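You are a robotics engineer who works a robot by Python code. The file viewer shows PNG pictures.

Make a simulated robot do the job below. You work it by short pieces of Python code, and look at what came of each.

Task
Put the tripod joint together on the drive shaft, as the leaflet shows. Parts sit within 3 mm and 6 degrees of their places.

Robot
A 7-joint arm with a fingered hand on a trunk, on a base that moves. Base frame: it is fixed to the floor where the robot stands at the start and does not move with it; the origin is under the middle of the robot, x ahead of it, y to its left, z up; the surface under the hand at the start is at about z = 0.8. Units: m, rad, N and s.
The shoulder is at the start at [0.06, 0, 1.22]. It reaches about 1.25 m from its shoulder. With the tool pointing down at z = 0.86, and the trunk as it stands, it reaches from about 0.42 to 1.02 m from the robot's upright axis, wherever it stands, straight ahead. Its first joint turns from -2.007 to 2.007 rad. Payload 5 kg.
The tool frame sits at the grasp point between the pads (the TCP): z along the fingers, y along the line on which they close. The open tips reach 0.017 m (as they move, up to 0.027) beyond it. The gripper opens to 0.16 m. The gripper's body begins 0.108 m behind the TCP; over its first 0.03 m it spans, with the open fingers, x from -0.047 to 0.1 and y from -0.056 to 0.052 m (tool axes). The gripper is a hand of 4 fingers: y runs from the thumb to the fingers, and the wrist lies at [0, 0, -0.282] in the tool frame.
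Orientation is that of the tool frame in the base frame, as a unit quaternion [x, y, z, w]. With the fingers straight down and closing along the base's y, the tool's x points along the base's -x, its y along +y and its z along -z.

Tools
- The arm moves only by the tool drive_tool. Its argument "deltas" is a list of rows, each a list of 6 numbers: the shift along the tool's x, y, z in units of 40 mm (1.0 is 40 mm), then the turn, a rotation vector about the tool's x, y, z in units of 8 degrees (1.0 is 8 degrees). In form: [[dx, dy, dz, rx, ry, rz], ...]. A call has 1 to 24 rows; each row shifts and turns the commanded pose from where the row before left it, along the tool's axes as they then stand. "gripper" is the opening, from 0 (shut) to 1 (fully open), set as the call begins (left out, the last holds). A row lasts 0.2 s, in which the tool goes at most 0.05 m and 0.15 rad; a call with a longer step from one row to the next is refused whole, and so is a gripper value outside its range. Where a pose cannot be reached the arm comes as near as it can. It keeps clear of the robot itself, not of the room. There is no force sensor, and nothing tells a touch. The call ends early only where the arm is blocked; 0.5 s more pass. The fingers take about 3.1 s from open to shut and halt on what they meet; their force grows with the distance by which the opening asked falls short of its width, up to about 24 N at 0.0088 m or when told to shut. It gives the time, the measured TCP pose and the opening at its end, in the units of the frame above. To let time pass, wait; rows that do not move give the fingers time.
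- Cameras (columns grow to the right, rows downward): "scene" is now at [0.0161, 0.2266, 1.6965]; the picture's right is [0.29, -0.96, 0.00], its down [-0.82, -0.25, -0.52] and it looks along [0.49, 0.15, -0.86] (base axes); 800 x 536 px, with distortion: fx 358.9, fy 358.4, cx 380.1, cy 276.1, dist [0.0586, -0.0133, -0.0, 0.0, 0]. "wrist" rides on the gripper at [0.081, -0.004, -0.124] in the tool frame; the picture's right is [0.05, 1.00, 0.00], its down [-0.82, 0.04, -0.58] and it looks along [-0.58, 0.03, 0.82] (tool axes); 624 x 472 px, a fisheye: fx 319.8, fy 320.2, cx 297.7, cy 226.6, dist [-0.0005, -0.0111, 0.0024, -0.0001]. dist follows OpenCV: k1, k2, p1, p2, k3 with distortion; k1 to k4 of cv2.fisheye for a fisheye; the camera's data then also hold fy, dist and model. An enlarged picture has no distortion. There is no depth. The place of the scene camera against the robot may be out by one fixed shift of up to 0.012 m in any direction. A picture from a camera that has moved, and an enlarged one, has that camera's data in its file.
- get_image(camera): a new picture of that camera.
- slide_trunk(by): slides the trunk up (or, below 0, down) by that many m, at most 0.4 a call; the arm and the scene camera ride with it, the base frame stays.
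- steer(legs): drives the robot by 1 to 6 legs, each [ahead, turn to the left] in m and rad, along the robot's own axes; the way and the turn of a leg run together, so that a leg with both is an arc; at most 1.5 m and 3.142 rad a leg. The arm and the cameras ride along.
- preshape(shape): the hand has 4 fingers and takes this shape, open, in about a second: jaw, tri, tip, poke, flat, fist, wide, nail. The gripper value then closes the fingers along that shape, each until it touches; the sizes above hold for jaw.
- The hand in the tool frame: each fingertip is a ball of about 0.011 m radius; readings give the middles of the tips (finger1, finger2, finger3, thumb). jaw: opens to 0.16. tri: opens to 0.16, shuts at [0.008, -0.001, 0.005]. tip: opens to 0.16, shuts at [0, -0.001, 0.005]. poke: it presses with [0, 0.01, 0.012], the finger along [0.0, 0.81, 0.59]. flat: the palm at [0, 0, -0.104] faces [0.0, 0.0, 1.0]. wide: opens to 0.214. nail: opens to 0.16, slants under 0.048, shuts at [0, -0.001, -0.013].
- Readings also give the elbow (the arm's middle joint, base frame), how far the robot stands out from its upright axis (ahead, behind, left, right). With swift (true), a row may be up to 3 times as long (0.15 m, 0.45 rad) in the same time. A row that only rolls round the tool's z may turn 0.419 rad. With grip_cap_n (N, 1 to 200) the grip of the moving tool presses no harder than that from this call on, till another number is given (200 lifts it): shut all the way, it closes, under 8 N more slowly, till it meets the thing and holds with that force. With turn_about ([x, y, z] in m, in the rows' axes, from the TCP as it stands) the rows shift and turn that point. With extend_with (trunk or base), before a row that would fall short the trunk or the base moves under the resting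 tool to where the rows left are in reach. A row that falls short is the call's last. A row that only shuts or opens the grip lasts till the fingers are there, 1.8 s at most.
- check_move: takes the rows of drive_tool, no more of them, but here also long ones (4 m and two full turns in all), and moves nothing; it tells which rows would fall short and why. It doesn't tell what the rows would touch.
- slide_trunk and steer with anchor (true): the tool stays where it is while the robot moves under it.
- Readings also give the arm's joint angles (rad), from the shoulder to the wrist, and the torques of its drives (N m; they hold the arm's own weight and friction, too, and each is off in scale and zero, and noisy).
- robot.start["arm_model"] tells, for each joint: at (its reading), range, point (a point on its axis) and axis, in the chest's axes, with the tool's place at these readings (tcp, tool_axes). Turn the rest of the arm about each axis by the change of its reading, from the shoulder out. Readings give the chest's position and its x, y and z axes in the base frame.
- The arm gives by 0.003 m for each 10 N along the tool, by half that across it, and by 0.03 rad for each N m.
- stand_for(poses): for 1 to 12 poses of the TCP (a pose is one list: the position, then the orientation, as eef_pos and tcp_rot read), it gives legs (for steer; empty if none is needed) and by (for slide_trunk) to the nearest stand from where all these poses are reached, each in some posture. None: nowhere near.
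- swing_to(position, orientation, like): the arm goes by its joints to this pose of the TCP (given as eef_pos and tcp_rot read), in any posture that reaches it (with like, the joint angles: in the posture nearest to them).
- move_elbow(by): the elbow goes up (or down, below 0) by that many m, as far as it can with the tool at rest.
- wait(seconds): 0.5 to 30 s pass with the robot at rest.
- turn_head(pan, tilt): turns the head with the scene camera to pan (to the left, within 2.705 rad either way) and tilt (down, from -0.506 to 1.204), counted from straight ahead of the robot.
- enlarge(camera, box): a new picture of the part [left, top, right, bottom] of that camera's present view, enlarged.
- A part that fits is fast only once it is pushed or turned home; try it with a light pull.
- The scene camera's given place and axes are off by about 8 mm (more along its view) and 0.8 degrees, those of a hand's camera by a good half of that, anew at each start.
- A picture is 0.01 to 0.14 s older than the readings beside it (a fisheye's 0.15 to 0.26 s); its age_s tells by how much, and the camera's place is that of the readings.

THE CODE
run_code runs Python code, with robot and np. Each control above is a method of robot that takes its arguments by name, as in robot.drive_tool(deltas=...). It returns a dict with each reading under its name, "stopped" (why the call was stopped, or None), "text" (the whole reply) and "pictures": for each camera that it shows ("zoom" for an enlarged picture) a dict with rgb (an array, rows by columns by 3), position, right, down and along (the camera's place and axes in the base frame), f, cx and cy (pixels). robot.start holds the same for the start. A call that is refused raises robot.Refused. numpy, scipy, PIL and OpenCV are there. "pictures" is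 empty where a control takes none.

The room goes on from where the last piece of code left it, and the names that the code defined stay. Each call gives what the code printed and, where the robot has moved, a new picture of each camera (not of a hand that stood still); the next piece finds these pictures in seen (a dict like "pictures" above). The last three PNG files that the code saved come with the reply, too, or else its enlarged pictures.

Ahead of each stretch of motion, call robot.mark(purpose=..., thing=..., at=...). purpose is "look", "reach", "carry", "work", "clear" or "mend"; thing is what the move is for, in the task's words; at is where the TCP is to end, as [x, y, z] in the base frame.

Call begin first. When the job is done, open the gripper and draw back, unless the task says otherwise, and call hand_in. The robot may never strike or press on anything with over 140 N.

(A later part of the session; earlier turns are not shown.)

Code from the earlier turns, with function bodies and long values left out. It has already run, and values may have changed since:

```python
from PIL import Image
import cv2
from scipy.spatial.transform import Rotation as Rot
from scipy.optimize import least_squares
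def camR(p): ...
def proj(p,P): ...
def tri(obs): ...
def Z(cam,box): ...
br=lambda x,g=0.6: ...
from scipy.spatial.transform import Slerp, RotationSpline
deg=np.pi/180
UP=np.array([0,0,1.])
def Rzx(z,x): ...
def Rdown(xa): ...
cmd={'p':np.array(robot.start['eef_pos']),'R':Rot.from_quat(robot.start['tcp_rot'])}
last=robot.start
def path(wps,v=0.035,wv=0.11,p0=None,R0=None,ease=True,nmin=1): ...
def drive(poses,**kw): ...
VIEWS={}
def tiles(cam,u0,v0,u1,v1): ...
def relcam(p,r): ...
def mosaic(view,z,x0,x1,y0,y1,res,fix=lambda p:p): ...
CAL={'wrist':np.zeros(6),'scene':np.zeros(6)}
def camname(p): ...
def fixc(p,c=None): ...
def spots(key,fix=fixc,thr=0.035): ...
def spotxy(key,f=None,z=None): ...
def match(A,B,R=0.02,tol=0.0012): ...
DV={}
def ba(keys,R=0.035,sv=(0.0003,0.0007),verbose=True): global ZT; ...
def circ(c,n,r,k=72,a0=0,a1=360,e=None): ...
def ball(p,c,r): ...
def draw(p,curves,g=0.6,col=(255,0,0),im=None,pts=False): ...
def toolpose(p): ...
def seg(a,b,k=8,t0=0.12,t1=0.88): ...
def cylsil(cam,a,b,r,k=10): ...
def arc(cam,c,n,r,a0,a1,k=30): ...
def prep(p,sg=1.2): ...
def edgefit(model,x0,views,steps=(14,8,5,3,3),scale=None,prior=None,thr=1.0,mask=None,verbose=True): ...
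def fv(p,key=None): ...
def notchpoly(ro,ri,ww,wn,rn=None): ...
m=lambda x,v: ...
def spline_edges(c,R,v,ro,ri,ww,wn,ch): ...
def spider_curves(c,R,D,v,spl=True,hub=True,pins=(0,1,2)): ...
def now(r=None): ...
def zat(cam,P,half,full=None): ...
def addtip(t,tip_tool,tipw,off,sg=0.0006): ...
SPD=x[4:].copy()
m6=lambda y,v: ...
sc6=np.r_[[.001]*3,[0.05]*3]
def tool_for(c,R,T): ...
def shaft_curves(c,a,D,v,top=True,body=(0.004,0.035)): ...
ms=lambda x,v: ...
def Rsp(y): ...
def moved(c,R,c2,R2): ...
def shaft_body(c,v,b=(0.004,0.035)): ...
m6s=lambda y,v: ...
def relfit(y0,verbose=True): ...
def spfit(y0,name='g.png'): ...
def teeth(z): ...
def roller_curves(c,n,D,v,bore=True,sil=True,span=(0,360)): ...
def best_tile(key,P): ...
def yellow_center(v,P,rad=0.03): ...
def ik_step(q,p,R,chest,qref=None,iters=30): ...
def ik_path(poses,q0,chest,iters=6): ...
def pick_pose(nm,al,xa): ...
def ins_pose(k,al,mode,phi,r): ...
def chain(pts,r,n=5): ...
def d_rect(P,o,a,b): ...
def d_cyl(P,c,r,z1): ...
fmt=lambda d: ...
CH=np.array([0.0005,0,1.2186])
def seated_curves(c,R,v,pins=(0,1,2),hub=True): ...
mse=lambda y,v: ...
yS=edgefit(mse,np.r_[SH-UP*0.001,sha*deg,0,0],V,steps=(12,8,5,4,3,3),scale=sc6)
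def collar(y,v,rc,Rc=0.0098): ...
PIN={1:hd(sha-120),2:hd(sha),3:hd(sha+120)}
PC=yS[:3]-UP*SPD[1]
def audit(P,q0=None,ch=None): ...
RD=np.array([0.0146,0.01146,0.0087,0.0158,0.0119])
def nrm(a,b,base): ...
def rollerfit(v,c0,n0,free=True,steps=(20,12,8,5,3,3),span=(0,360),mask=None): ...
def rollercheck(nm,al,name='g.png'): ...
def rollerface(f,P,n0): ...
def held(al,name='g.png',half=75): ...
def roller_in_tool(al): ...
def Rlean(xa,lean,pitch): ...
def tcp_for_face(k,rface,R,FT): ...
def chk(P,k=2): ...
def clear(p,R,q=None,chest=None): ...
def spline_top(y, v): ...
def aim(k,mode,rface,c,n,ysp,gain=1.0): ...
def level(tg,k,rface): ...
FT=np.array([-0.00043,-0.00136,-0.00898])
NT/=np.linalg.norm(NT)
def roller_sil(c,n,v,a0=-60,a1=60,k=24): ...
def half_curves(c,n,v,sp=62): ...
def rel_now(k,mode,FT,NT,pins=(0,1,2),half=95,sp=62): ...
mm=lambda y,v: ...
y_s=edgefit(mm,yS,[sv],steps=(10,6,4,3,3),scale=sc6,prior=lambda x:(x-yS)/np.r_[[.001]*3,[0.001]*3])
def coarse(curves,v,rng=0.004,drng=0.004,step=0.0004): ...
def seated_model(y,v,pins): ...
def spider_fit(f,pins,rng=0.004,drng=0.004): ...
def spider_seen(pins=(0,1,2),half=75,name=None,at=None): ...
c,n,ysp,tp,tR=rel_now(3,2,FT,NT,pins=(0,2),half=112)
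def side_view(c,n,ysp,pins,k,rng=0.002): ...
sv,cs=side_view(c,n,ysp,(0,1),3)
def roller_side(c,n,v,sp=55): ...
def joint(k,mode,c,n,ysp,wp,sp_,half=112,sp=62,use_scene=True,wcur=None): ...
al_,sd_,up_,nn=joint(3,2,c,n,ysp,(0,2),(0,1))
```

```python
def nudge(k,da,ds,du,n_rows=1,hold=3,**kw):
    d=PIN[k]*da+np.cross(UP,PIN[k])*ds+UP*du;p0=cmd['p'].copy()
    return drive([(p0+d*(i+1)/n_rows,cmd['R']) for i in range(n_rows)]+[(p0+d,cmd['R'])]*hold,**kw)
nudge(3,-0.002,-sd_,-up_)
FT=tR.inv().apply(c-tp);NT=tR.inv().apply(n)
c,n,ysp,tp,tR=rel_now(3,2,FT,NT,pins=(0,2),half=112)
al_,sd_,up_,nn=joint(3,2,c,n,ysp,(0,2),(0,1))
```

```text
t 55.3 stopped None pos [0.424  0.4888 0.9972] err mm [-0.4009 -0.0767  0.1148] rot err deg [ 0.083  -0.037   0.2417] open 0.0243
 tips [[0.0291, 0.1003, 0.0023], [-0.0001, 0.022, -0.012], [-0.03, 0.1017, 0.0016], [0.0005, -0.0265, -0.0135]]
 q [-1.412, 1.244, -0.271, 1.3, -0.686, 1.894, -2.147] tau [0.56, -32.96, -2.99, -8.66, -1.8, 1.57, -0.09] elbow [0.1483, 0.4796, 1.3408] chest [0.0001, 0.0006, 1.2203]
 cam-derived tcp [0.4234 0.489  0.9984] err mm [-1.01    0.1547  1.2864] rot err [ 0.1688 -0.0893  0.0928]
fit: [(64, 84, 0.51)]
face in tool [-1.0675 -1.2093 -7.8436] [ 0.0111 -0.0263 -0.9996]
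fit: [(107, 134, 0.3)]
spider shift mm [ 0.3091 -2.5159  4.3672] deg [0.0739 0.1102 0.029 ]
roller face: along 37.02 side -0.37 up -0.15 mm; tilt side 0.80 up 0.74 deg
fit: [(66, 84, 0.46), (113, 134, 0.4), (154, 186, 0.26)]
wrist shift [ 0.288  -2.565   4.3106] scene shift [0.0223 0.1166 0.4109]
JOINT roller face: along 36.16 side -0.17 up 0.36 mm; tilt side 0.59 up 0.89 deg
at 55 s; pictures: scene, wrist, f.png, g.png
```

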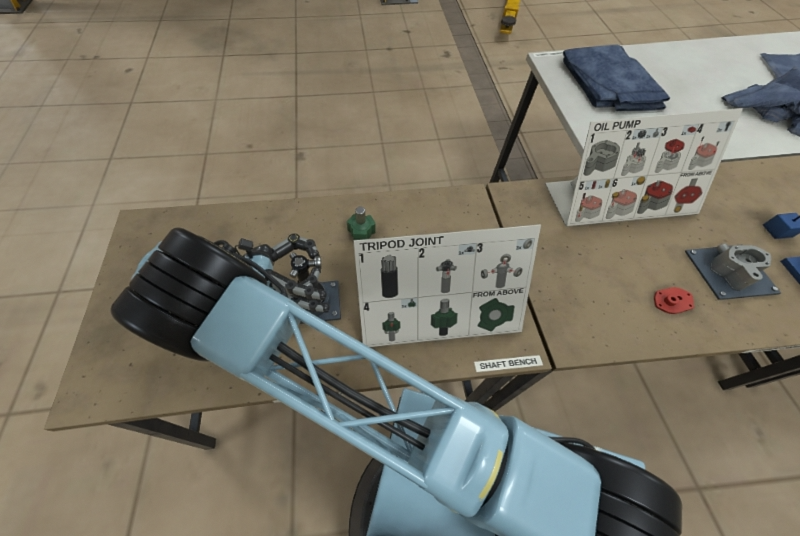

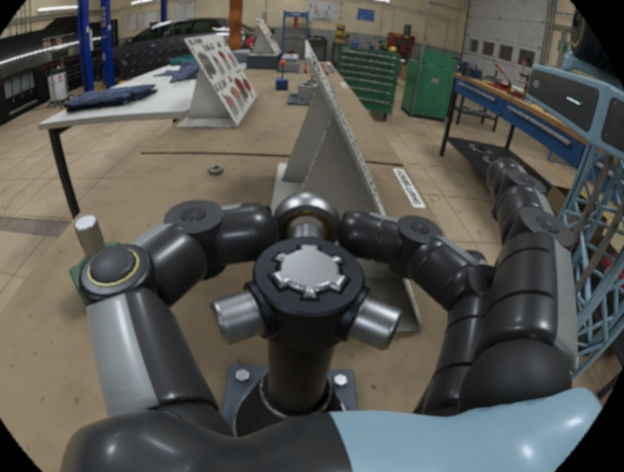

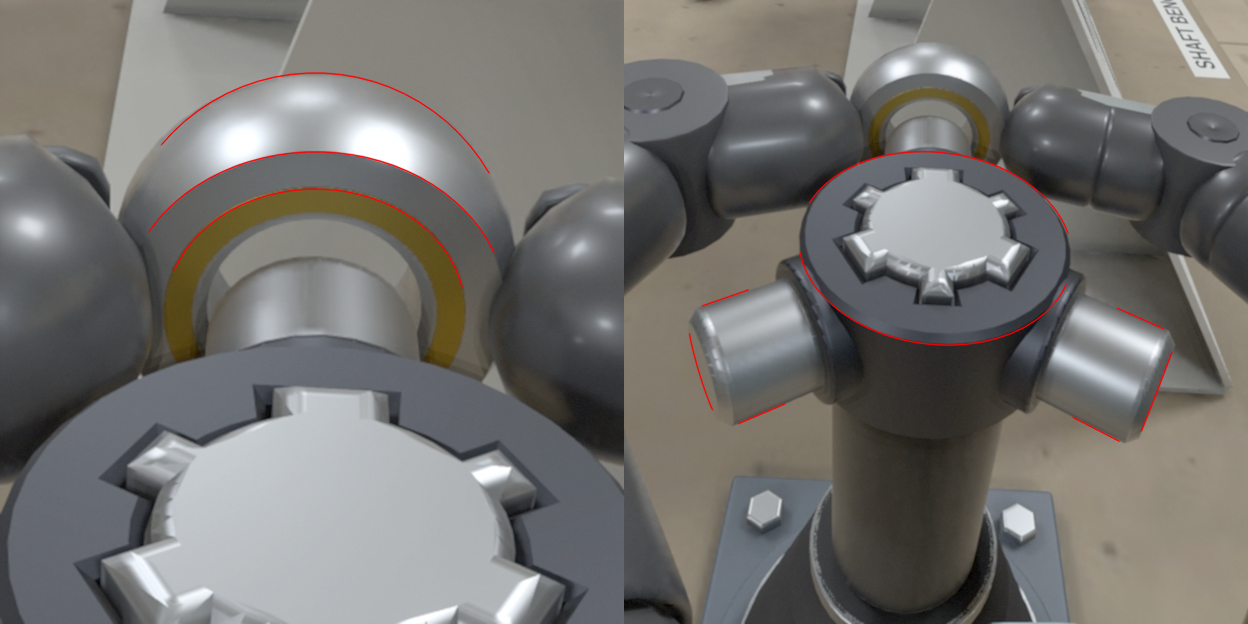

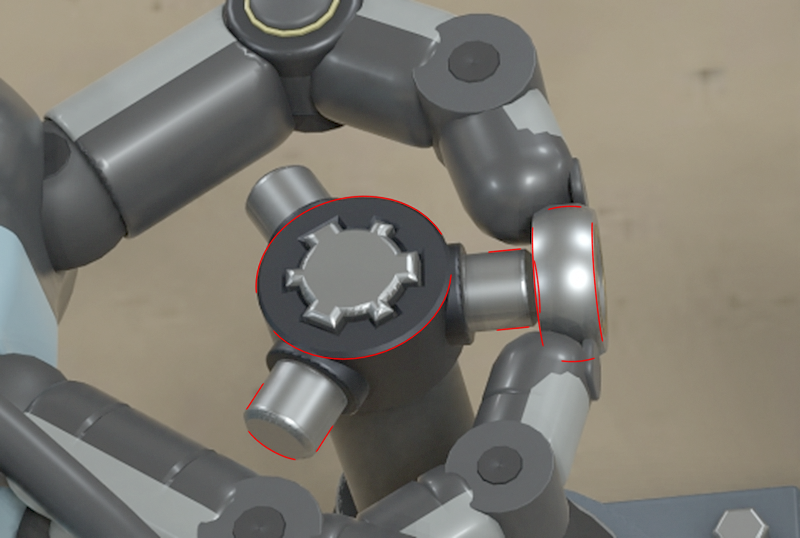

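```python
robot.mark(purpose='work',thing='first roller onto its pin',at=[float(a) for a in cmd['p']-PIN[3]*0.015])
nudge(3,-0.0105,0.0001,-0.0003,n_rows=4,hold=2)
def look2(P,half=70):
    wz=zat('wrist',P,half);sv=Z('scene',[272,240,338,285])
    Image.fromarray(np.hstack([br(wz['rgb'])[43:581],br(sv['rgb'])])).save('g.png');return wz,sv
def roller_on_pin(k,r0,sp_=(0,1),name='f.png'):
    sv=fixc(Z('scene',[268,238,338,285]));y_s,im=spider_fit(sv,sp_,0.001,0);pc=y_s[:3]-UP*SPD[1]
    best=None;g=prep(sv,1.5)
    def mr(x,v): return roller_side(pc+PIN[k]*x[0]+UP*x[1],-PIN[k],v)
    res=[]
    for r1 in np.arange(r0-0.004,r0+0.0041,0.001):
        x=edgefit(mr,[r1,0],[sv],steps=(4,3,3),prior=lambda x:[x[1]/0.0002],verbose=False)
        U,nn_,ok=edgefit.T[0];e=abs(((np.vstack([proj(sv,c) for c in mr(x,sv)])-U)*nn_).sum(1));res.append(((ok&(e<0.8)).sum(),x))
    sc,x=max(res,key=lambda a:a[0]);print('inner face at %.2f mm, up %.2f (score %d)'%(x[0]*1e3,x[1]*1e3,sc))
    Image.fromarray(draw(sv,mr(x,sv),im=im,col=(0,255,0))).save(name);return x[0]
rf=roller_on_pin(3,0.026);_=look2(PC+PIN[3]*0.02)
```

```text
t 56.8 stopped None pos [0.421  0.4998 0.9976] err mm [0.6726 1.2452 0.8148] rot err deg [0.015  0.0071 0.1736] open 0.0225
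 tips [[0.0291, 0.1003, 0.0023], [-0.0001, 0.0209, -0.0119], [-0.0298, 0.1, 0.0023], [-0.0013, -0.0259, -0.0143]]
 q [-1.44, 1.26, -0.311, 1.271, -0.66, 1.899, -2.18] tau [0.04, -33.59, -2.89, -10.33, -2.2, 1.12, -0.15] elbow [0.1374, 0.4843, 1.3313] chest [0.0, 0.0004, 1.2185]
fit: [(106, 134, 0.3)]
spider shift mm [0.0415 0.4215 0.2823] deg [ 0.168  -0.0991 -0.0401]
inner face at 22.06 mm, up -0.11 (score 13)
at 57 s; pictures: scene, wrist, f.png, g.png
```

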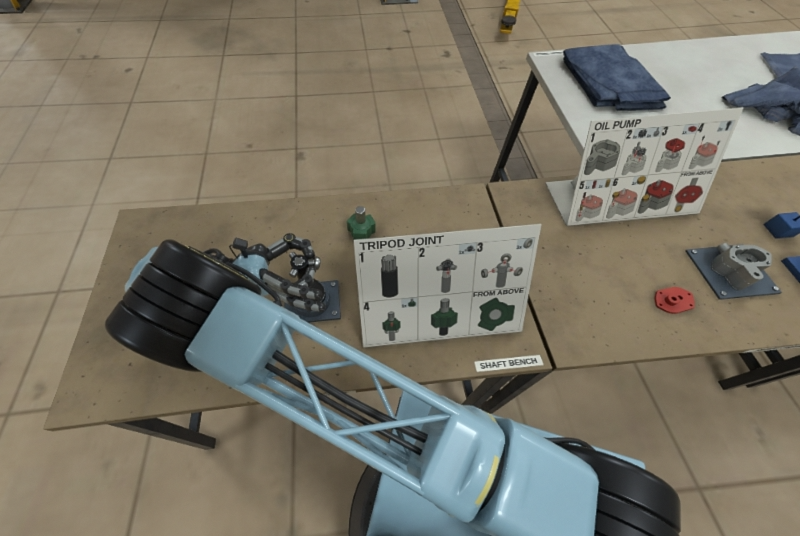

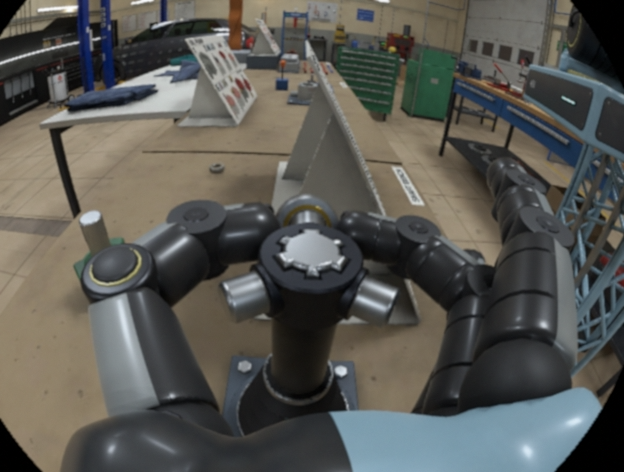

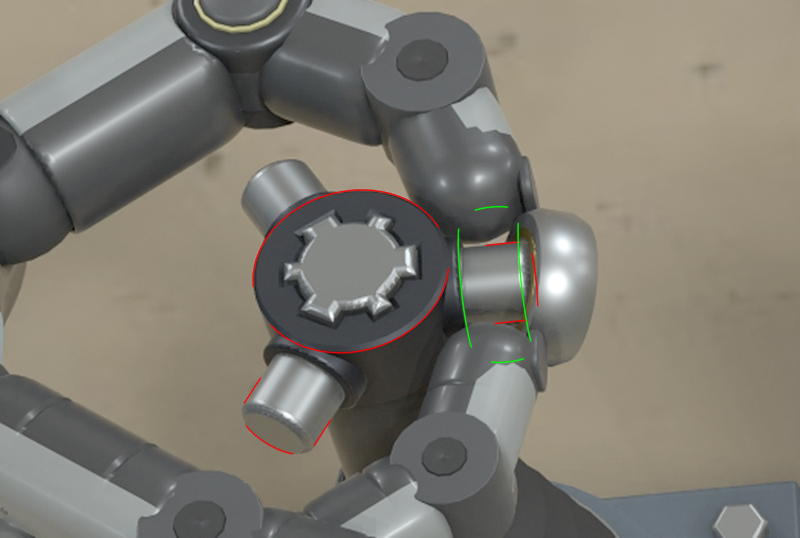

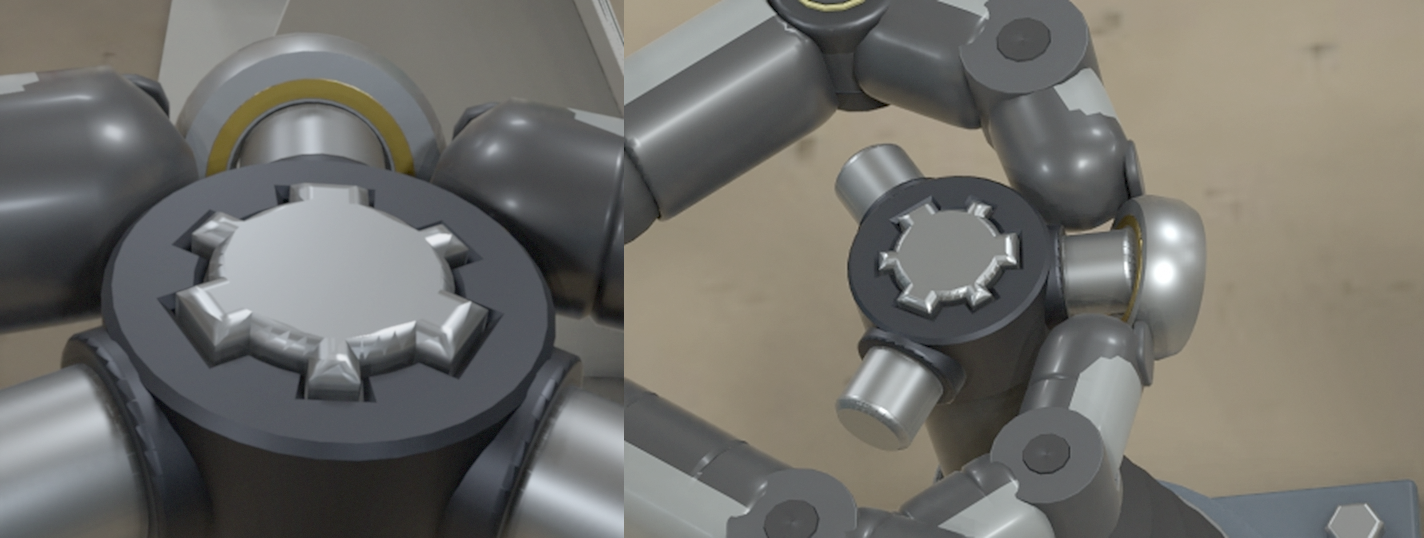

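```python
Wn,tp,tR=now()
wz=fixc(zat('wrist',PC+PIN[3]*0.033,55,Wn));sv=fixc(Z('scene',[295,250,331,274]))
ysp,f,im=spider_seen(pins=(0,2),half=105)
Image.fromarray(br(wz['rgb'],0.5)).save('f.png');Image.fromarray(br(sv['rgb'],0.5)).save('g.png')
```

```text
cam-derived tcp [0.42   0.5001 0.9969] err mm [-0.3029  1.5202  0.0851] rot err [ 0.156  -0.1785  0.0464]
fit: [(109, 134, 0.57)]
spider shift mm [ 0.0405 -1.0777  2.5039] deg [ 0.2558 -0.0544  0.1626]
at 57 s; pictures: f.png, g.png
```

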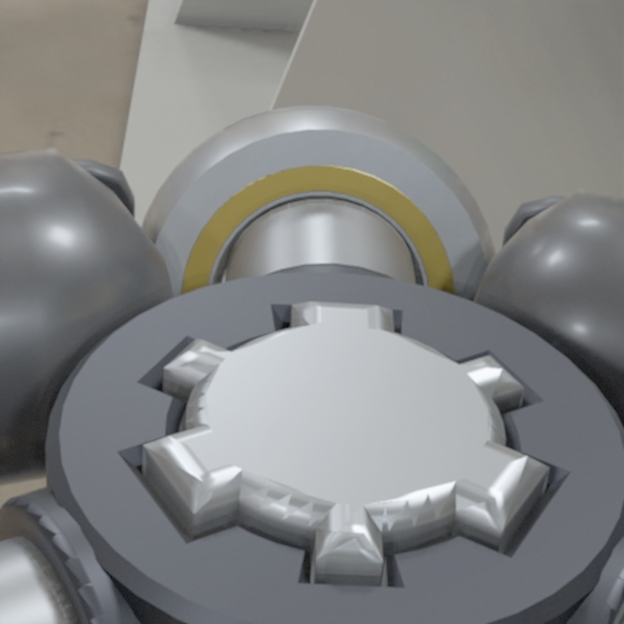

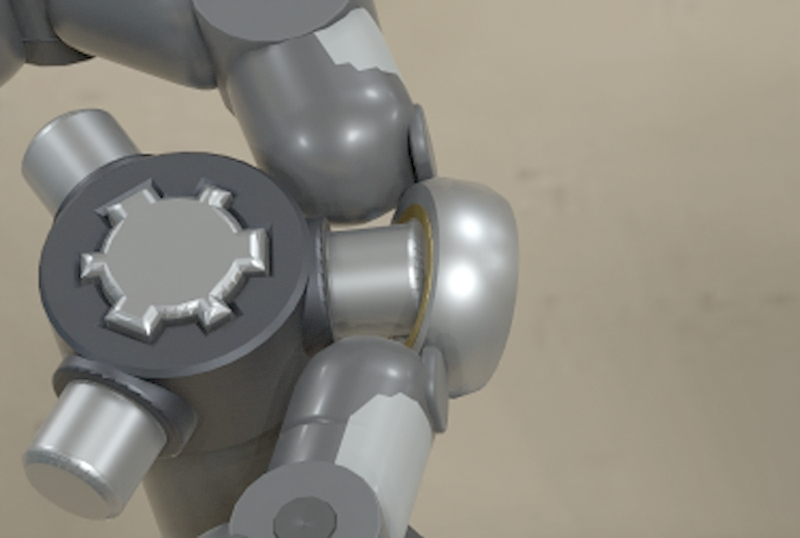

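```python
sv2=fixc(Z('scene',[268,238,338,285]));y_s,_=spider_fit(sv2,(0,1),0.001,0)
ws_=ysp[:3]-yS[:3];ss_=y_s[:3]-yS[:3]
wz['tag']='w';sv['tag']='s';e=PIN[3];side=np.cross(UP,e)
def nfrom(t,s): n=-e*np.cos(t)+UP*np.sin(t)+side*s;return n/np.linalg.norm(n)
def mt(x,v):
    cc=PC+e*x[0]+side*x[1]+UP*x[2];nn=nfrom(x[3],x[4])
    if v['tag']=='w': return half_curves(cc+ws_,nn,v,70)
    cc=cc+ss_;cam=v['position']
    return [arc(cam,cc,nn,RD[0],-70,50,20),arc(cam,cc,nn,RD[1],-70,50,20),arc(cam,cc-nn*RD[4],nn,RD[0],-65,65,20)]+roller_side(cc,nn,v)[-2:-1]
best=[]
for t0 in (15,20,25,30):
  for r0 in (0.031,0.033,0.035):
    x=edgefit(mt,[r0,0,0,t0*deg,0],[wz,sv],steps=(20,12,8,5,3),scale=[.001]*3+[.05,.05],verbose=False)
    sc=0
    for v,(U,nn_,ok) in zip([wz,sv],edgefit.T): sc+=(ok&(abs(((np.vstack([proj(v,c) for c in mt(x,v)])-U)*nn_).sum(1))<1)).sum()
    best.append((sc,x))
sc,x=max(best,key=lambda a:a[0]);print(sc,x[:3]*1e3,x[3:]/deg)
cc=PC+e*x[0]+side*x[1]+UP*x[2];nn=nfrom(x[3],x[4])
print('face in tool',tR.inv().apply(cc+ws_-tp)*1e3,tR.inv().apply(nn))
Image.fromarray(np.hstack([draw(wz,mt(x,wz))[:538],draw(sv,mt(x,sv))])).save('f.png')
```

```text
fit: [(103, 134, 0.3)]
spider shift mm [0.0609 0.434  0.2598] deg [ 0.1717 -0.097  -0.0303]
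89 [31.8997  0.3296 -1.3421] [23.0301 -1.6447]
face in tool [-2.61   -0.7847 -2.9246] [ 0.3903  0.0153 -0.9206]
at 57 s; pictures: f.png
```

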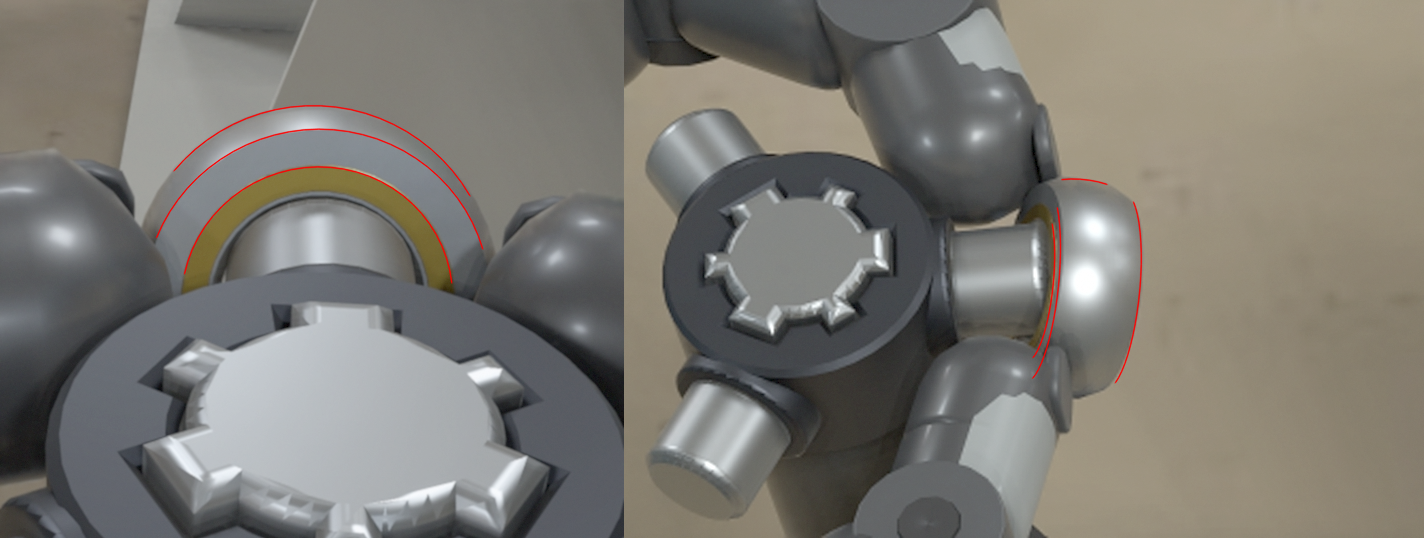

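```python
robot.mark(purpose='mend',thing='first roller onto its pin',at=[float(a) for a in cmd['p']+UP*0.004])
def tiltfit(k,x0,wp,sp_,half=105,ts=(0,),rs=(0,),use_scene=True,name='f.png'):
    Wn,tp,tR=now();e=PIN[k];side=np.cross(UP,e)
    wz=fixc(zat('wrist',PC+e*0.033,55,Wn));ysp,f,im=spider_seen(pins=wp,half=half);ws_=ysp[:3]-yS[:3]
    V=[wz];wz['tag']='w';ss_=np.zeros(3)
    if use_scene:
        sv=fixc(zat('scene',PC+e*0.025,19));sv2=fixc(Z('scene',[268,238,338,285]));y_s,_=spider_fit(sv2,sp_,0.001,0);ss_=y_s[:3]-yS[:3];sv['tag']='s';V.append(sv)
    def nf(t,s): n=-e*np.cos(t)+UP*np.sin(t)+side*s;return n/np.linalg.norm(n)
    def mt(x,v):
        cc=PC+e*x[0]+side*x[1]+UP*x[2];nn=nf(x[3],x[4])
        if v['tag']=='w': return half_curves(cc+ws_,nn,v,66)
        cc=cc+ss_;cam=v['position']
        return [arc(cam,cc,nn,RD[0],-60,50,20),arc(cam,cc-nn*RD[4],nn,RD[0],-60,60,20)]+roller_side(cc,nn,v)[-2:-1]
    best=[]
    for t0 in ts:
      for r0 in rs:
        for u0 in (-0.001,0.001):
            x=edgefit(mt,np.array(x0)+[r0,0,u0,t0*deg,0],V,steps=(16,10,6,4,3),scale=[.001]*3+[.05,.05],verbose=False,prior=lambda x:[x[4]/0.02])
            sc=sum((ok&(abs(((np.vstack([proj(v,c) for c in mt(x,v)])-U)*nn_).sum(1))<1)).sum() for v,(U,nn_,ok) in zip(V,edgefit.T))
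            best.append((sc,x))
    sc,x=max(best,key=lambda a:a[0]);cc=PC+e*x[0]+side*x[1]+UP*x[2];nn=nf(x[3],x[4])
    print('score',sc,'face along/side/up',x[:3]*1e3,'tilt',x[3:]/deg,'| centre in tool',tR.inv().apply(cc-nn*RD[4]/2+ws_-tp)*1e3)
    print('  bore top edge',(x[0]+0.0083*np.sin(x[3]))*1e3,(x[2]+0.0083*np.cos(x[3]))*1e3,'bottom edge',(x[0]-0.0083*np.sin(x[3]))*1e3,(x[2]-0.0083*np.cos(x[3]))*1e3)
    Image.fromarray(np.hstack([draw(v,mt(x,v))[:538] for v in V])).save(name);return x
xt=x.copy()
nudge(3,0.001,-0.0002,0.002,n_rows=3,hold=3)
xt=tiltfit(3,xt+[0.0005,0,0.001,0,0],(0,2),(0,1),ts=(0,-4,-8),rs=(-0.001,0.001))
```

```text
t 58.1 stopped None pos [0.4211 0.499  0.998 ] err mm [ 0.5595  1.4425 -0.7852] rot err deg [0.0591 0.0751 0.1296] open 0.0225
 tips [[0.0291, 0.1003, 0.0023], [-0.0001, 0.0209, -0.0119], [-0.0298, 0.1, 0.0023], [0.0, -0.0262, -0.0132]]
 q [-1.44, 1.255, -0.311, 1.278, -0.66, 1.895, -2.178] tau [0.31, -33.69, -3.59, -9.26, -2.09, 1.46, -0.17] elbow [0.1374, 0.4789, 1.3323] chest [0.0001, 0.0004, 1.2185]
 cam-derived tcp [0.4196 0.498  0.9974] err mm [-0.9084  0.4813 -1.3595] rot err [ 0.1088 -0.131   0.0838]
fit: [(109, 134, 0.37)]
spider shift mm [-0.2689 -2.0048  2.1461] deg [ 0.0739 -0.0578  0.0234]
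fit: [(106, 134, 0.3)]
spider shift mm [0.0692 0.5065 0.2169] deg [ 0.045  -0.0923  0.0159]
score 90 face along/side/up [33.1348 -0.1559 -0.54  ] tilt [23.4368 -0.5987] | centre in tool [-5.0825 -0.7978  2.7856]
  bore top edge 36.435989299700836 7.075216373825482 bottom edge 29.833537966518314 -8.155267413400592
at 58 s; pictures: scene, wrist, f.png
```

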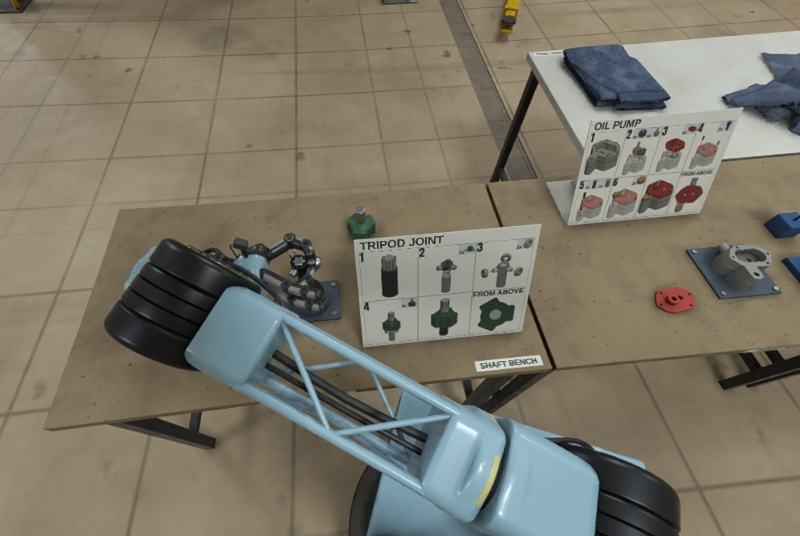

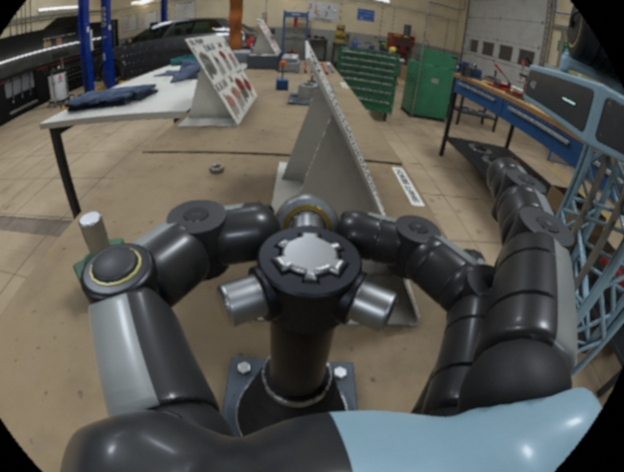

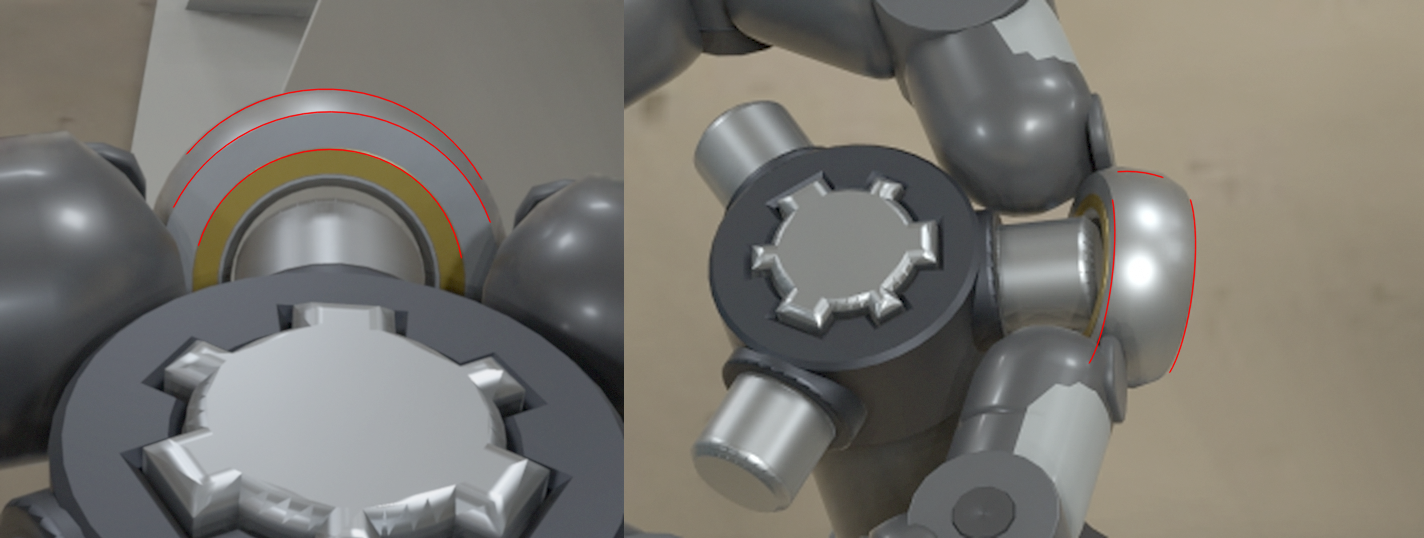

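```python
e=PIN[3];side=np.cross(UP,e)
def about(pt,rotvec,shift=np.zeros(3),base=None):
    p,R=base or (cmd['p'],cmd['R']);dR=Rot.from_rotvec(rotvec);return pt+dR.apply(p-pt)+shift,dR*R
off=np.array([0,-0.002,0.0035])   # commanded frame minus true frame here
be=PC+e*0.0298+UP*(-0.00815)+off
print(Rot.from_rotvec(-side*10*deg).apply(nfrom(23*deg,0)))
for a in (10,15,23,28):
    Pp=[about(be,-side*a*deg*t,e*0.002*t) for t in np.linspace(0.2,1,5)]
    print(a,chk(Pp+[(Pp[-1][0]-e*0.012,Pp[-1][1])],1));Q=audit(Pp)
```

```text
[-0.3865  0.8944  0.225 ]
10 every row is in reach
rows 5 min clear leaf 80 strut 277 table 88 shaft -1 pins -16 hous 172 ik err 0.0 q end [-1.49  1.36 -0.42  1.23 -0.67  1.98 -2.25] max|q| [1.49 1.36 0.42 1.26 0.67 1.98 2.25]
15 every row is in reach
rows 5 min clear leaf 79 strut 276 table 65 shaft -2 pins -16 hous 172 ik err 0.0031 q end [-1.51  1.41 -0.46  1.21 -0.69  2.01 -2.29] max|q| [1.51 1.41 0.46 1.26 0.69 2.01 2.29]
23 every row is in reach
rows 5 min clear leaf 78 strut 274 table 28 shaft -4 pins -18 hous 169 ik err 0.017 q end [-1.57  1.5  -0.59  1.18 -0.68  2.01 -2.39] max|q| [1.57 1.5  0.59 1.25 0.7  2.01 2.39]
28 every row is in reach
rows 5 min clear leaf 77 strut 273 table 6 shaft -5 pins -18 hous 167 ik err 0.0228 q end [-1.6   1.56 -0.66  1.17 -0.68  2.01 -2.45] max|q| [1.6  1.56 0.66 1.25 0.7  2.01 2.45]
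at 58 s; pictures: scene, wrist
```

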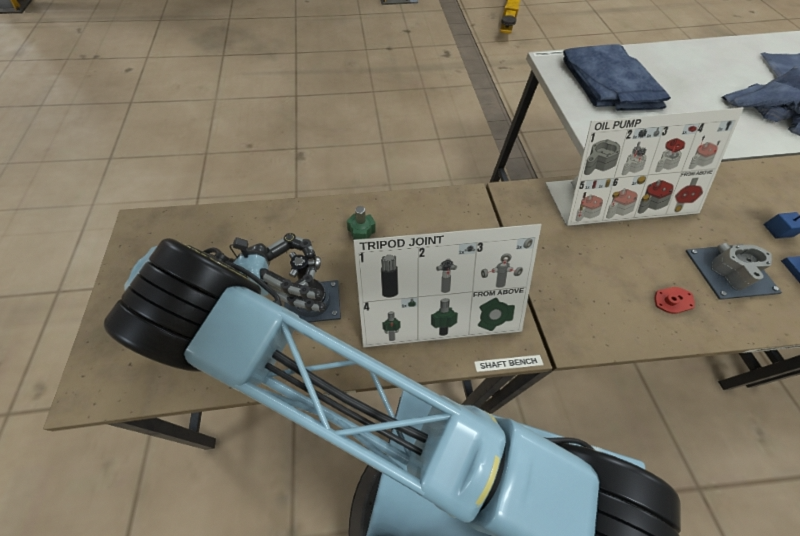

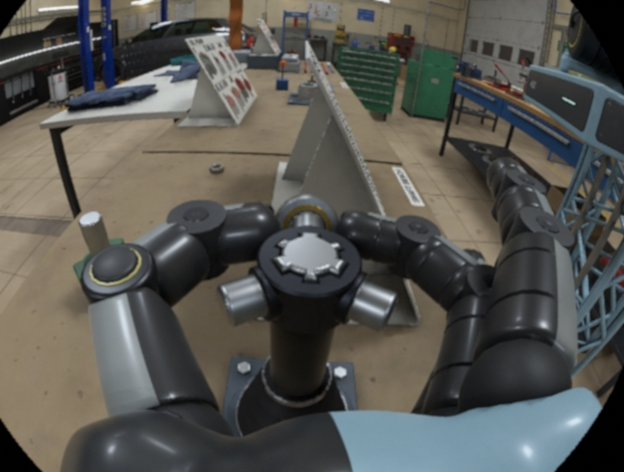

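```python
P0=np.array([0.679,0.483,0.90])
V=[best_tile(k,P0) for k in ('s0','w0','w4','w7')];print([v is not None for v in V]);V=[v for v in V if v is not None]
ims=[]
for v in V:
    uv=proj(v,P0-UP*0.045)[0];s_=0.075*v['f']/((P0-v['position'])@camR(v))[2]*1.2;k=230/s_
    M=np.float32([[k,0,230-k*uv[0]],[0,k,230-k*uv[1]]]);ims.append(cv2.warpAffine(draw(v,[circ(P0,UP,0.012)]),M,(460,460)))
Image.fromarray(np.hstack(ims)).save('f.png')
```

```text
[True, True, True, True]
at 58 s; pictures: f.png
```

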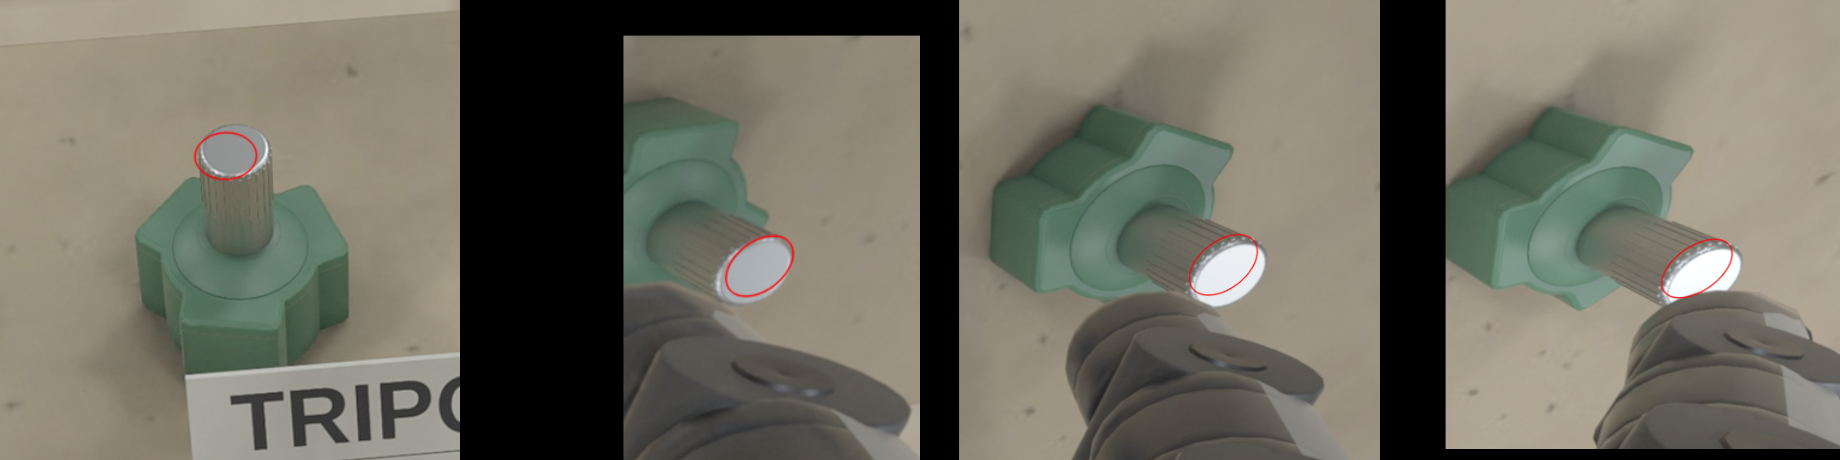

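```python
def stem_curves(c,rt,Rs,v):
    return [arc(v['position'],c,UP,rt,-180,180,40)]+cylsil(v['position'],c-UP*0.004,c-UP*0.04,Rs,14)
c0=P0+np.array([0.001,-0.003,0.002])
obs=[(v,proj(v,c0+coarse(stem_curves(c0,0.0124,0.014,v),v,0.005,0,0.0003))[0]) for v in V[:3]]
c0,e_=tri(obs);print(c0,e_)
xh=edgefit(lambda x,v:stem_curves(x[:3],x[3],x[4],v),np.r_[c0,0.0124,0.014],V[:3],steps=(4,3,3));print(xh)
ST=xh[:3].copy();HOUS=np.r_[ST[:2],0.8]
ims=[]
for v in V:
    uv=proj(v,P0-UP*0.01)[0];s_=0.03*v['f']/((P0-v['position'])@camR(v))[2]*1.2;k=230/s_
    M=np.float32([[k,0,230-k*uv[0]],[0,k,230-k*uv[1]]]);ims.append(cv2.warpAffine(draw(v,stem_curves(xh[:3],xh[3],xh[4],v)),M,(460,460)))
Image.fromarray(np.hstack(ims)).save('f.png')
CT=np.array([-0.0051,-0.0008,0.0028])   # roller's centre in the tool frame now
def Ral(xa,al): return Rdown(xa)*Rot.from_rotvec([0,al*deg,0])
for xa in (240,260,280):
    for al in (23,-30):
        R=Ral(xa,al);p=ST+UP*0.006-R.apply(CT if al>0 else [0,-0.001,-0.0125]);q,e2=ik_step([-0.7,1,0,1.3,0,0.9,-2.2],p,R,CH,iters=80);print(xa,al,q.round(2),fmt(clear(p,R,q,CH)))
```

```text
[0.6805 0.4797 0.903 ] [0.0007333682490664833, 0.00022089558815934556, 0.0006776439770947333]
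fit: [(66, 68, 0.38), (54, 68, 0.46), (51, 68, 0.51)]
[0.6806 0.4798 0.9021 0.0132 0.0143]
240 23 [-0.74  1.15 -0.07  1.   -0.07  1.38 -1.89] leaf 172 strut 247 table 88 shaft 102 pins 128 hous -16
240 -30 [-0.32  0.87  0.36  1.8  -0.01  0.05 -2.12] leaf 78 strut 137 table 69 shaft 82 pins 140 hous -16
260 23 [-0.75  1.1  -0.02  1.09 -0.23  1.28 -2.12] leaf 144 strut 232 table 88 shaft 92 pins 127 hous -16
260 -30 [-0.09  0.98  0.61  1.72 -0.25  0.25 -2.34] leaf 104 strut 151 table 69 shaft 87 pins 134 hous -16
280 23 [-0.74  1.05  0.06  1.21 -0.42  1.16 -2.32] leaf 135 strut 198 table 88 shaft 89 pins 133 hous -16
280 -30 [ 0.05  1.14  0.86  1.59 -0.49  0.53 -2.54] leaf 124 strut 175 table 69 shaft 96 pins 131 hous -16
at 58 s; pictures: f.png
```

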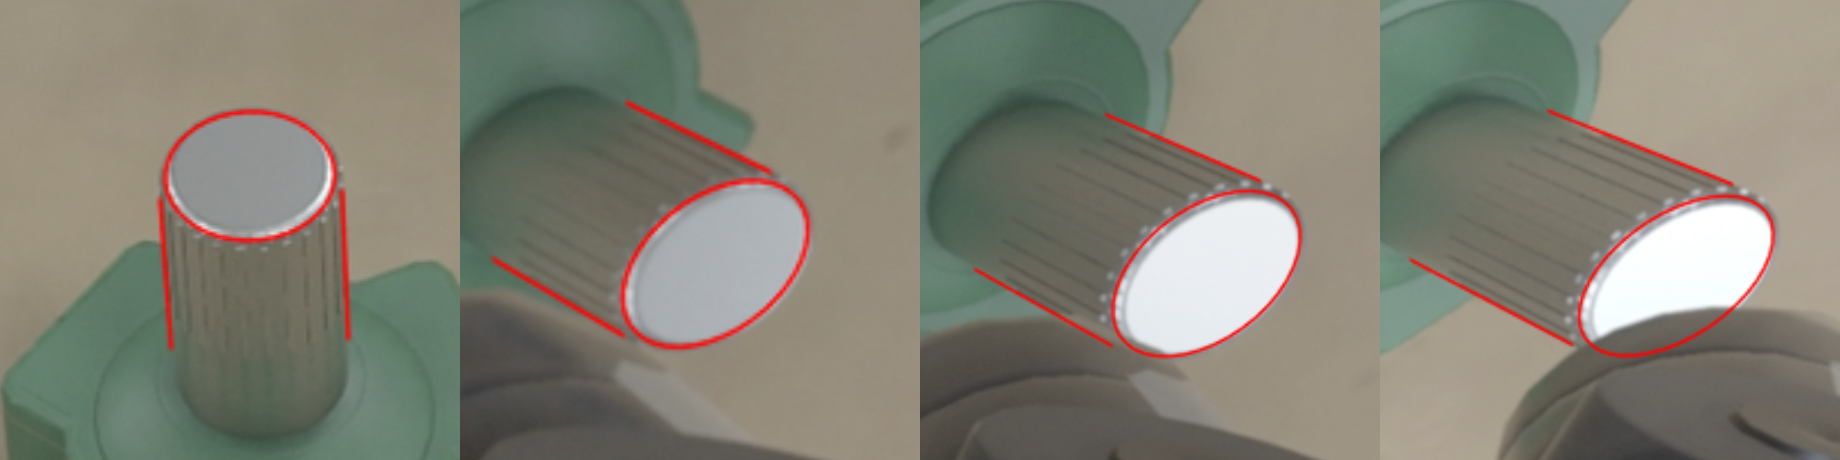

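```python
ST[2]=0.903
XA=285;Rst=Ral(XA,23.4);pst=ST+UP*0.006-Rst.apply(CT)
robot.mark(purpose='mend',thing='first roller, to grip it anew',at=[float(a) for a in pst])
p0=cmd['p'].copy();R0=cmd['R'];Rm=Slerp([0,1],Rot.concatenate([R0,Rst]))
P=[(p0+e*0.003-UP*0.0004,R0),(p0+e*0.008-UP*0.0003,R0)]
P+=path([(p0+e*0.012+UP*0.04,R0),(np.array([0.47,0.495,1.085]),Rm(0.25)),(np.array([0.60,0.485,1.04]),Rm(0.7)),(pst+UP*0.02,Rst)],v=0.03,wv=0.1,p0=P[-1][0],R0=R0)
audit(P[3:]);print([int(1e3*min(clear(p,R)['shaft'],clear(p,R)['pins'])) for p,R in P]);print(len(P),chk(P))
```

```text
rows 15 min clear leaf 15 strut 188 table 108 shaft 25 pins 22 hous 1 ik err 0.0 q end [-0.77  1.01  0.01  1.24 -0.4   1.14 -2.41] max|q| [1.45 1.19 0.33 1.35 0.67 1.89 2.41]
[-13, -9, 0, 22, 37, 51, 52, 49, 44, 40, 37, 41, 53, 67, 83, 101, 104, 102]
18 every row is in reach
at 58 s; pictures: scene, wrist
```

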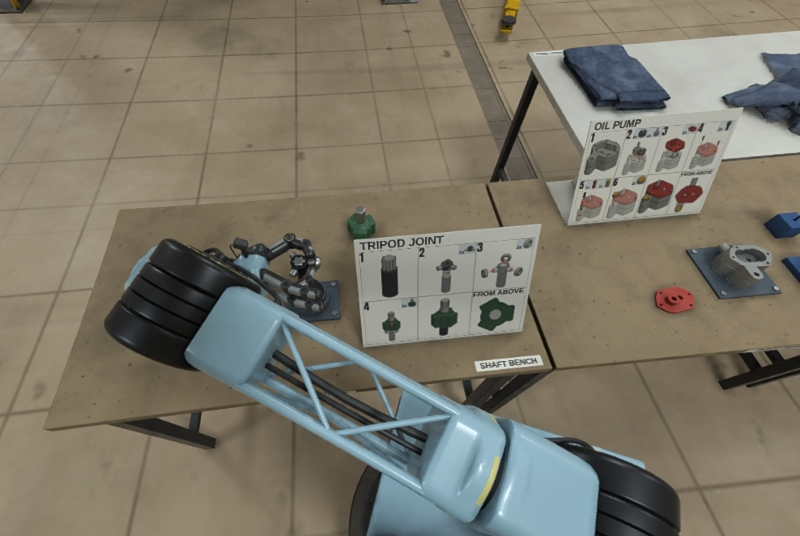

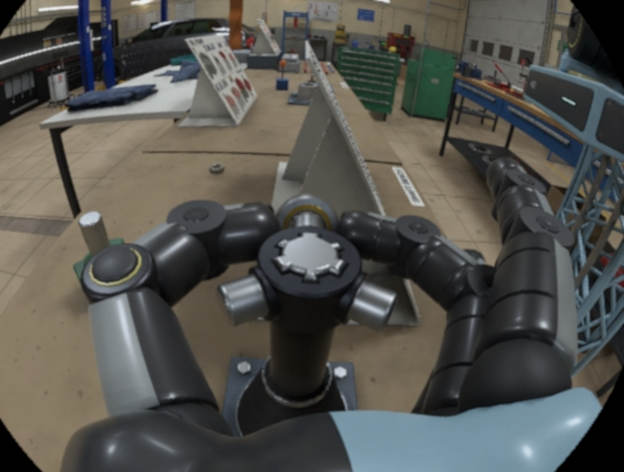

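```python
P=[(p0+e*0.003-UP*0.0004,R0),(p0+e*0.008-UP*0.0003,R0)]
P+=path([(p0+e*0.012+UP*0.04,R0),(np.array([0.47,0.515,1.09]),Rm(0.25)),(np.array([0.62,0.515,1.04]),Rm(0.7)),(pst+UP*0.02,Rst)],v=0.03,wv=0.1,p0=P[-1][0],R0=R0)
audit(P[3:]);print(len(P))
r=drive(P+[P[-1]]*2)
def held2(ct,al,half=70):
    Wn,tp,tR=now();nT=np.array([np.sin(al*deg),0,-np.cos(al*deg)]);P=tp+tR.apply(ct+nT*0.006)
    f=fixc(zat('wrist',P,half,Wn));n0=tR.apply(nT)
    P=P+coarse(roller_curves(P,n0,RD,f,bore=False),f,0.005,0.004,0.0005)
    c,n,cv_=rollerfit(f,P,n0,steps=(6,5,3,3))
    nt=tR.inv().apply(n);print('face',c,n,'centre in tool',tR.inv().apply(c-n*RD[4]/2-tp)*1e3,'alpha',np.arctan2(nt[0],-nt[2])/deg,'side tilt',np.arcsin(nt[1])/deg)
    Image.fromarray(draw(f,cv_[0])).save('g.png');return c,n,tp,tR,f
c,n,tp,tR,f=held2(CT,23.4)
```

```text
rows 16 min clear leaf 43 strut 188 table 108 shaft 23 pins 21 hous 1 ik err 0.0 q end [-0.77  1.01  0.02  1.24 -0.41  1.14 -2.41] max|q| [1.45 1.19 0.34 1.34 0.67 1.89 2.41]
19
t 62.4 stopped None pos [0.6794 0.4766 0.9346] err mm [-1.3497  0.4795  1.0048] rot err deg [-0.0758  0.0453  0.0996] open 0.0224
 tips [[0.0291, 0.1003, 0.0023], [-0.0001, 0.0209, -0.0119], [-0.0298, 0.1, 0.0023], [0.0, -0.0262, -0.0132]]
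 q [-0.838, 1.012, -0.101, 1.241, -0.302, 1.115, -2.464] tau [0.54, -34.28, 0.86, -13.89, -1.07, 0.22, -0.12] elbow [0.3611, 0.3301, 1.4483] chest [0.0002, 0.0001, 1.2216]
 cam-derived tcp [0.6792 0.4769 0.9342] err mm [-1.5467  0.774   0.6241] rot err [-0.0958  0.0897 -0.1162]
fit: [(107, 120, 0.49)]
face [0.6792 0.4805 0.9363] [ 0.0036 -0.0282  0.9996] centre in tool [-4.8415 -0.9232  2.0578] alpha 25.086357946275378 side tilt 0.3251585121493165
at 62 s; pictures: scene, wrist, g.png
```

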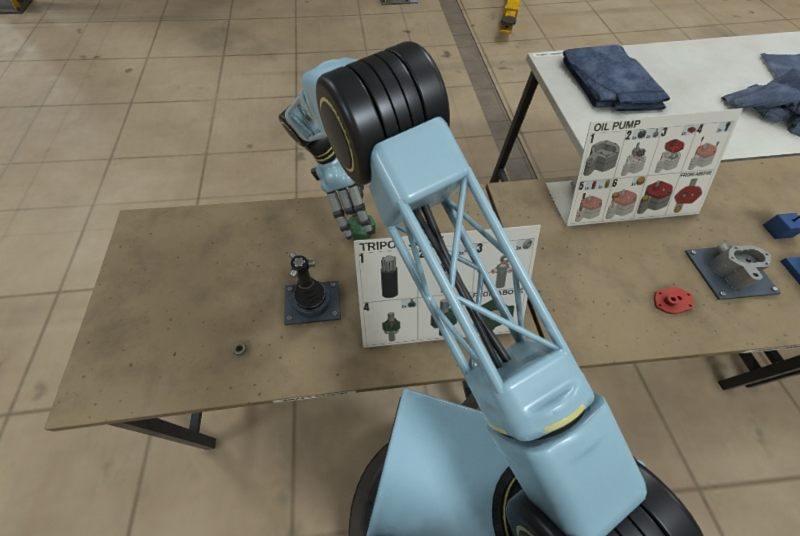

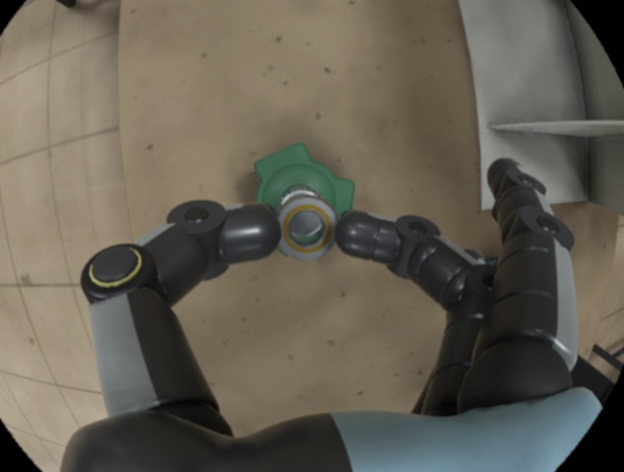

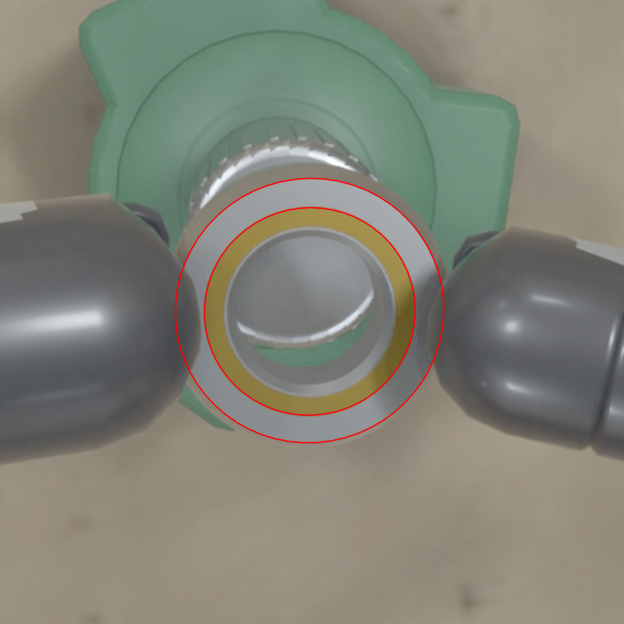

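```python
W11=robot.get_image(camera='wrist')['pictures']['wrist']
VIEWS['w11']=dict(full=W11,tiles=tiles('wrist',120,0,500,410),read=last)
def localize(key,ref=('s0','w0','w1','w2','w4')):
    """pose correction of one view against the bench spots of the reference views"""
    spots(key);A=spotxy(key);Bs=[];Is=[]
    for k in ref:
        B=spotxy(k,fv(VIEWS[k]['full'],k));m_=match(A,B,R=0.012)
        if len(m_)>=6: I,J=np.array(m_).T;Is+=list(I);Bs+=list(B[J])
    Bs=np.array(Bs);c0=CAL[camname(VIEWS[key]['full'])]
    res=lambda d:np.r_[((spotxy(key,fixc(VIEWS[key]['full'],c0+d))[Is]-Bs)/0.0002).ravel(),d[:3]/0.002,d[3:]/0.004]
    s=least_squares(res,np.zeros(6),x_scale=0.001,loss='soft_l1');DV[key]=s.x
    print(key,len(set(Is)),'spots, rms mm',np.sqrt((res(s.x)[:-6]**2).mean())*0.2,'dv',s.x*1e3)
localize('w11')
wz=zat('wrist',c-UP*0.02,70,W11);f2=fv(wz,'w11');f=fixc(wz)
c2,n2,cv_=rollerfit(f2,c+coarse(roller_curves(c,n,RD,f2,bore=False),f2,0.004,0.003,0.0005),n,steps=(6,5,3,3));print(c2,(c2-ST)*1e3)
Image.fromarray(draw(f2,[circ(ST,UP,0.0123),circ(ST-UP*0.002,UP,0.0143)],im=draw(f2,cv_[0]),col=(0,255,0))).save('g.png')
```

```text
w11 45 spots, rms mm 0.11029288081864855 dv [ 0.0003  1.3057  0.48    3.8145 -1.6372  0.5447]
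fit: [(108, 120, 0.48)]
[0.6792 0.4813 0.936 ] [-1.4416  1.5438 33.0121]
at 62 s; pictures: g.png
```

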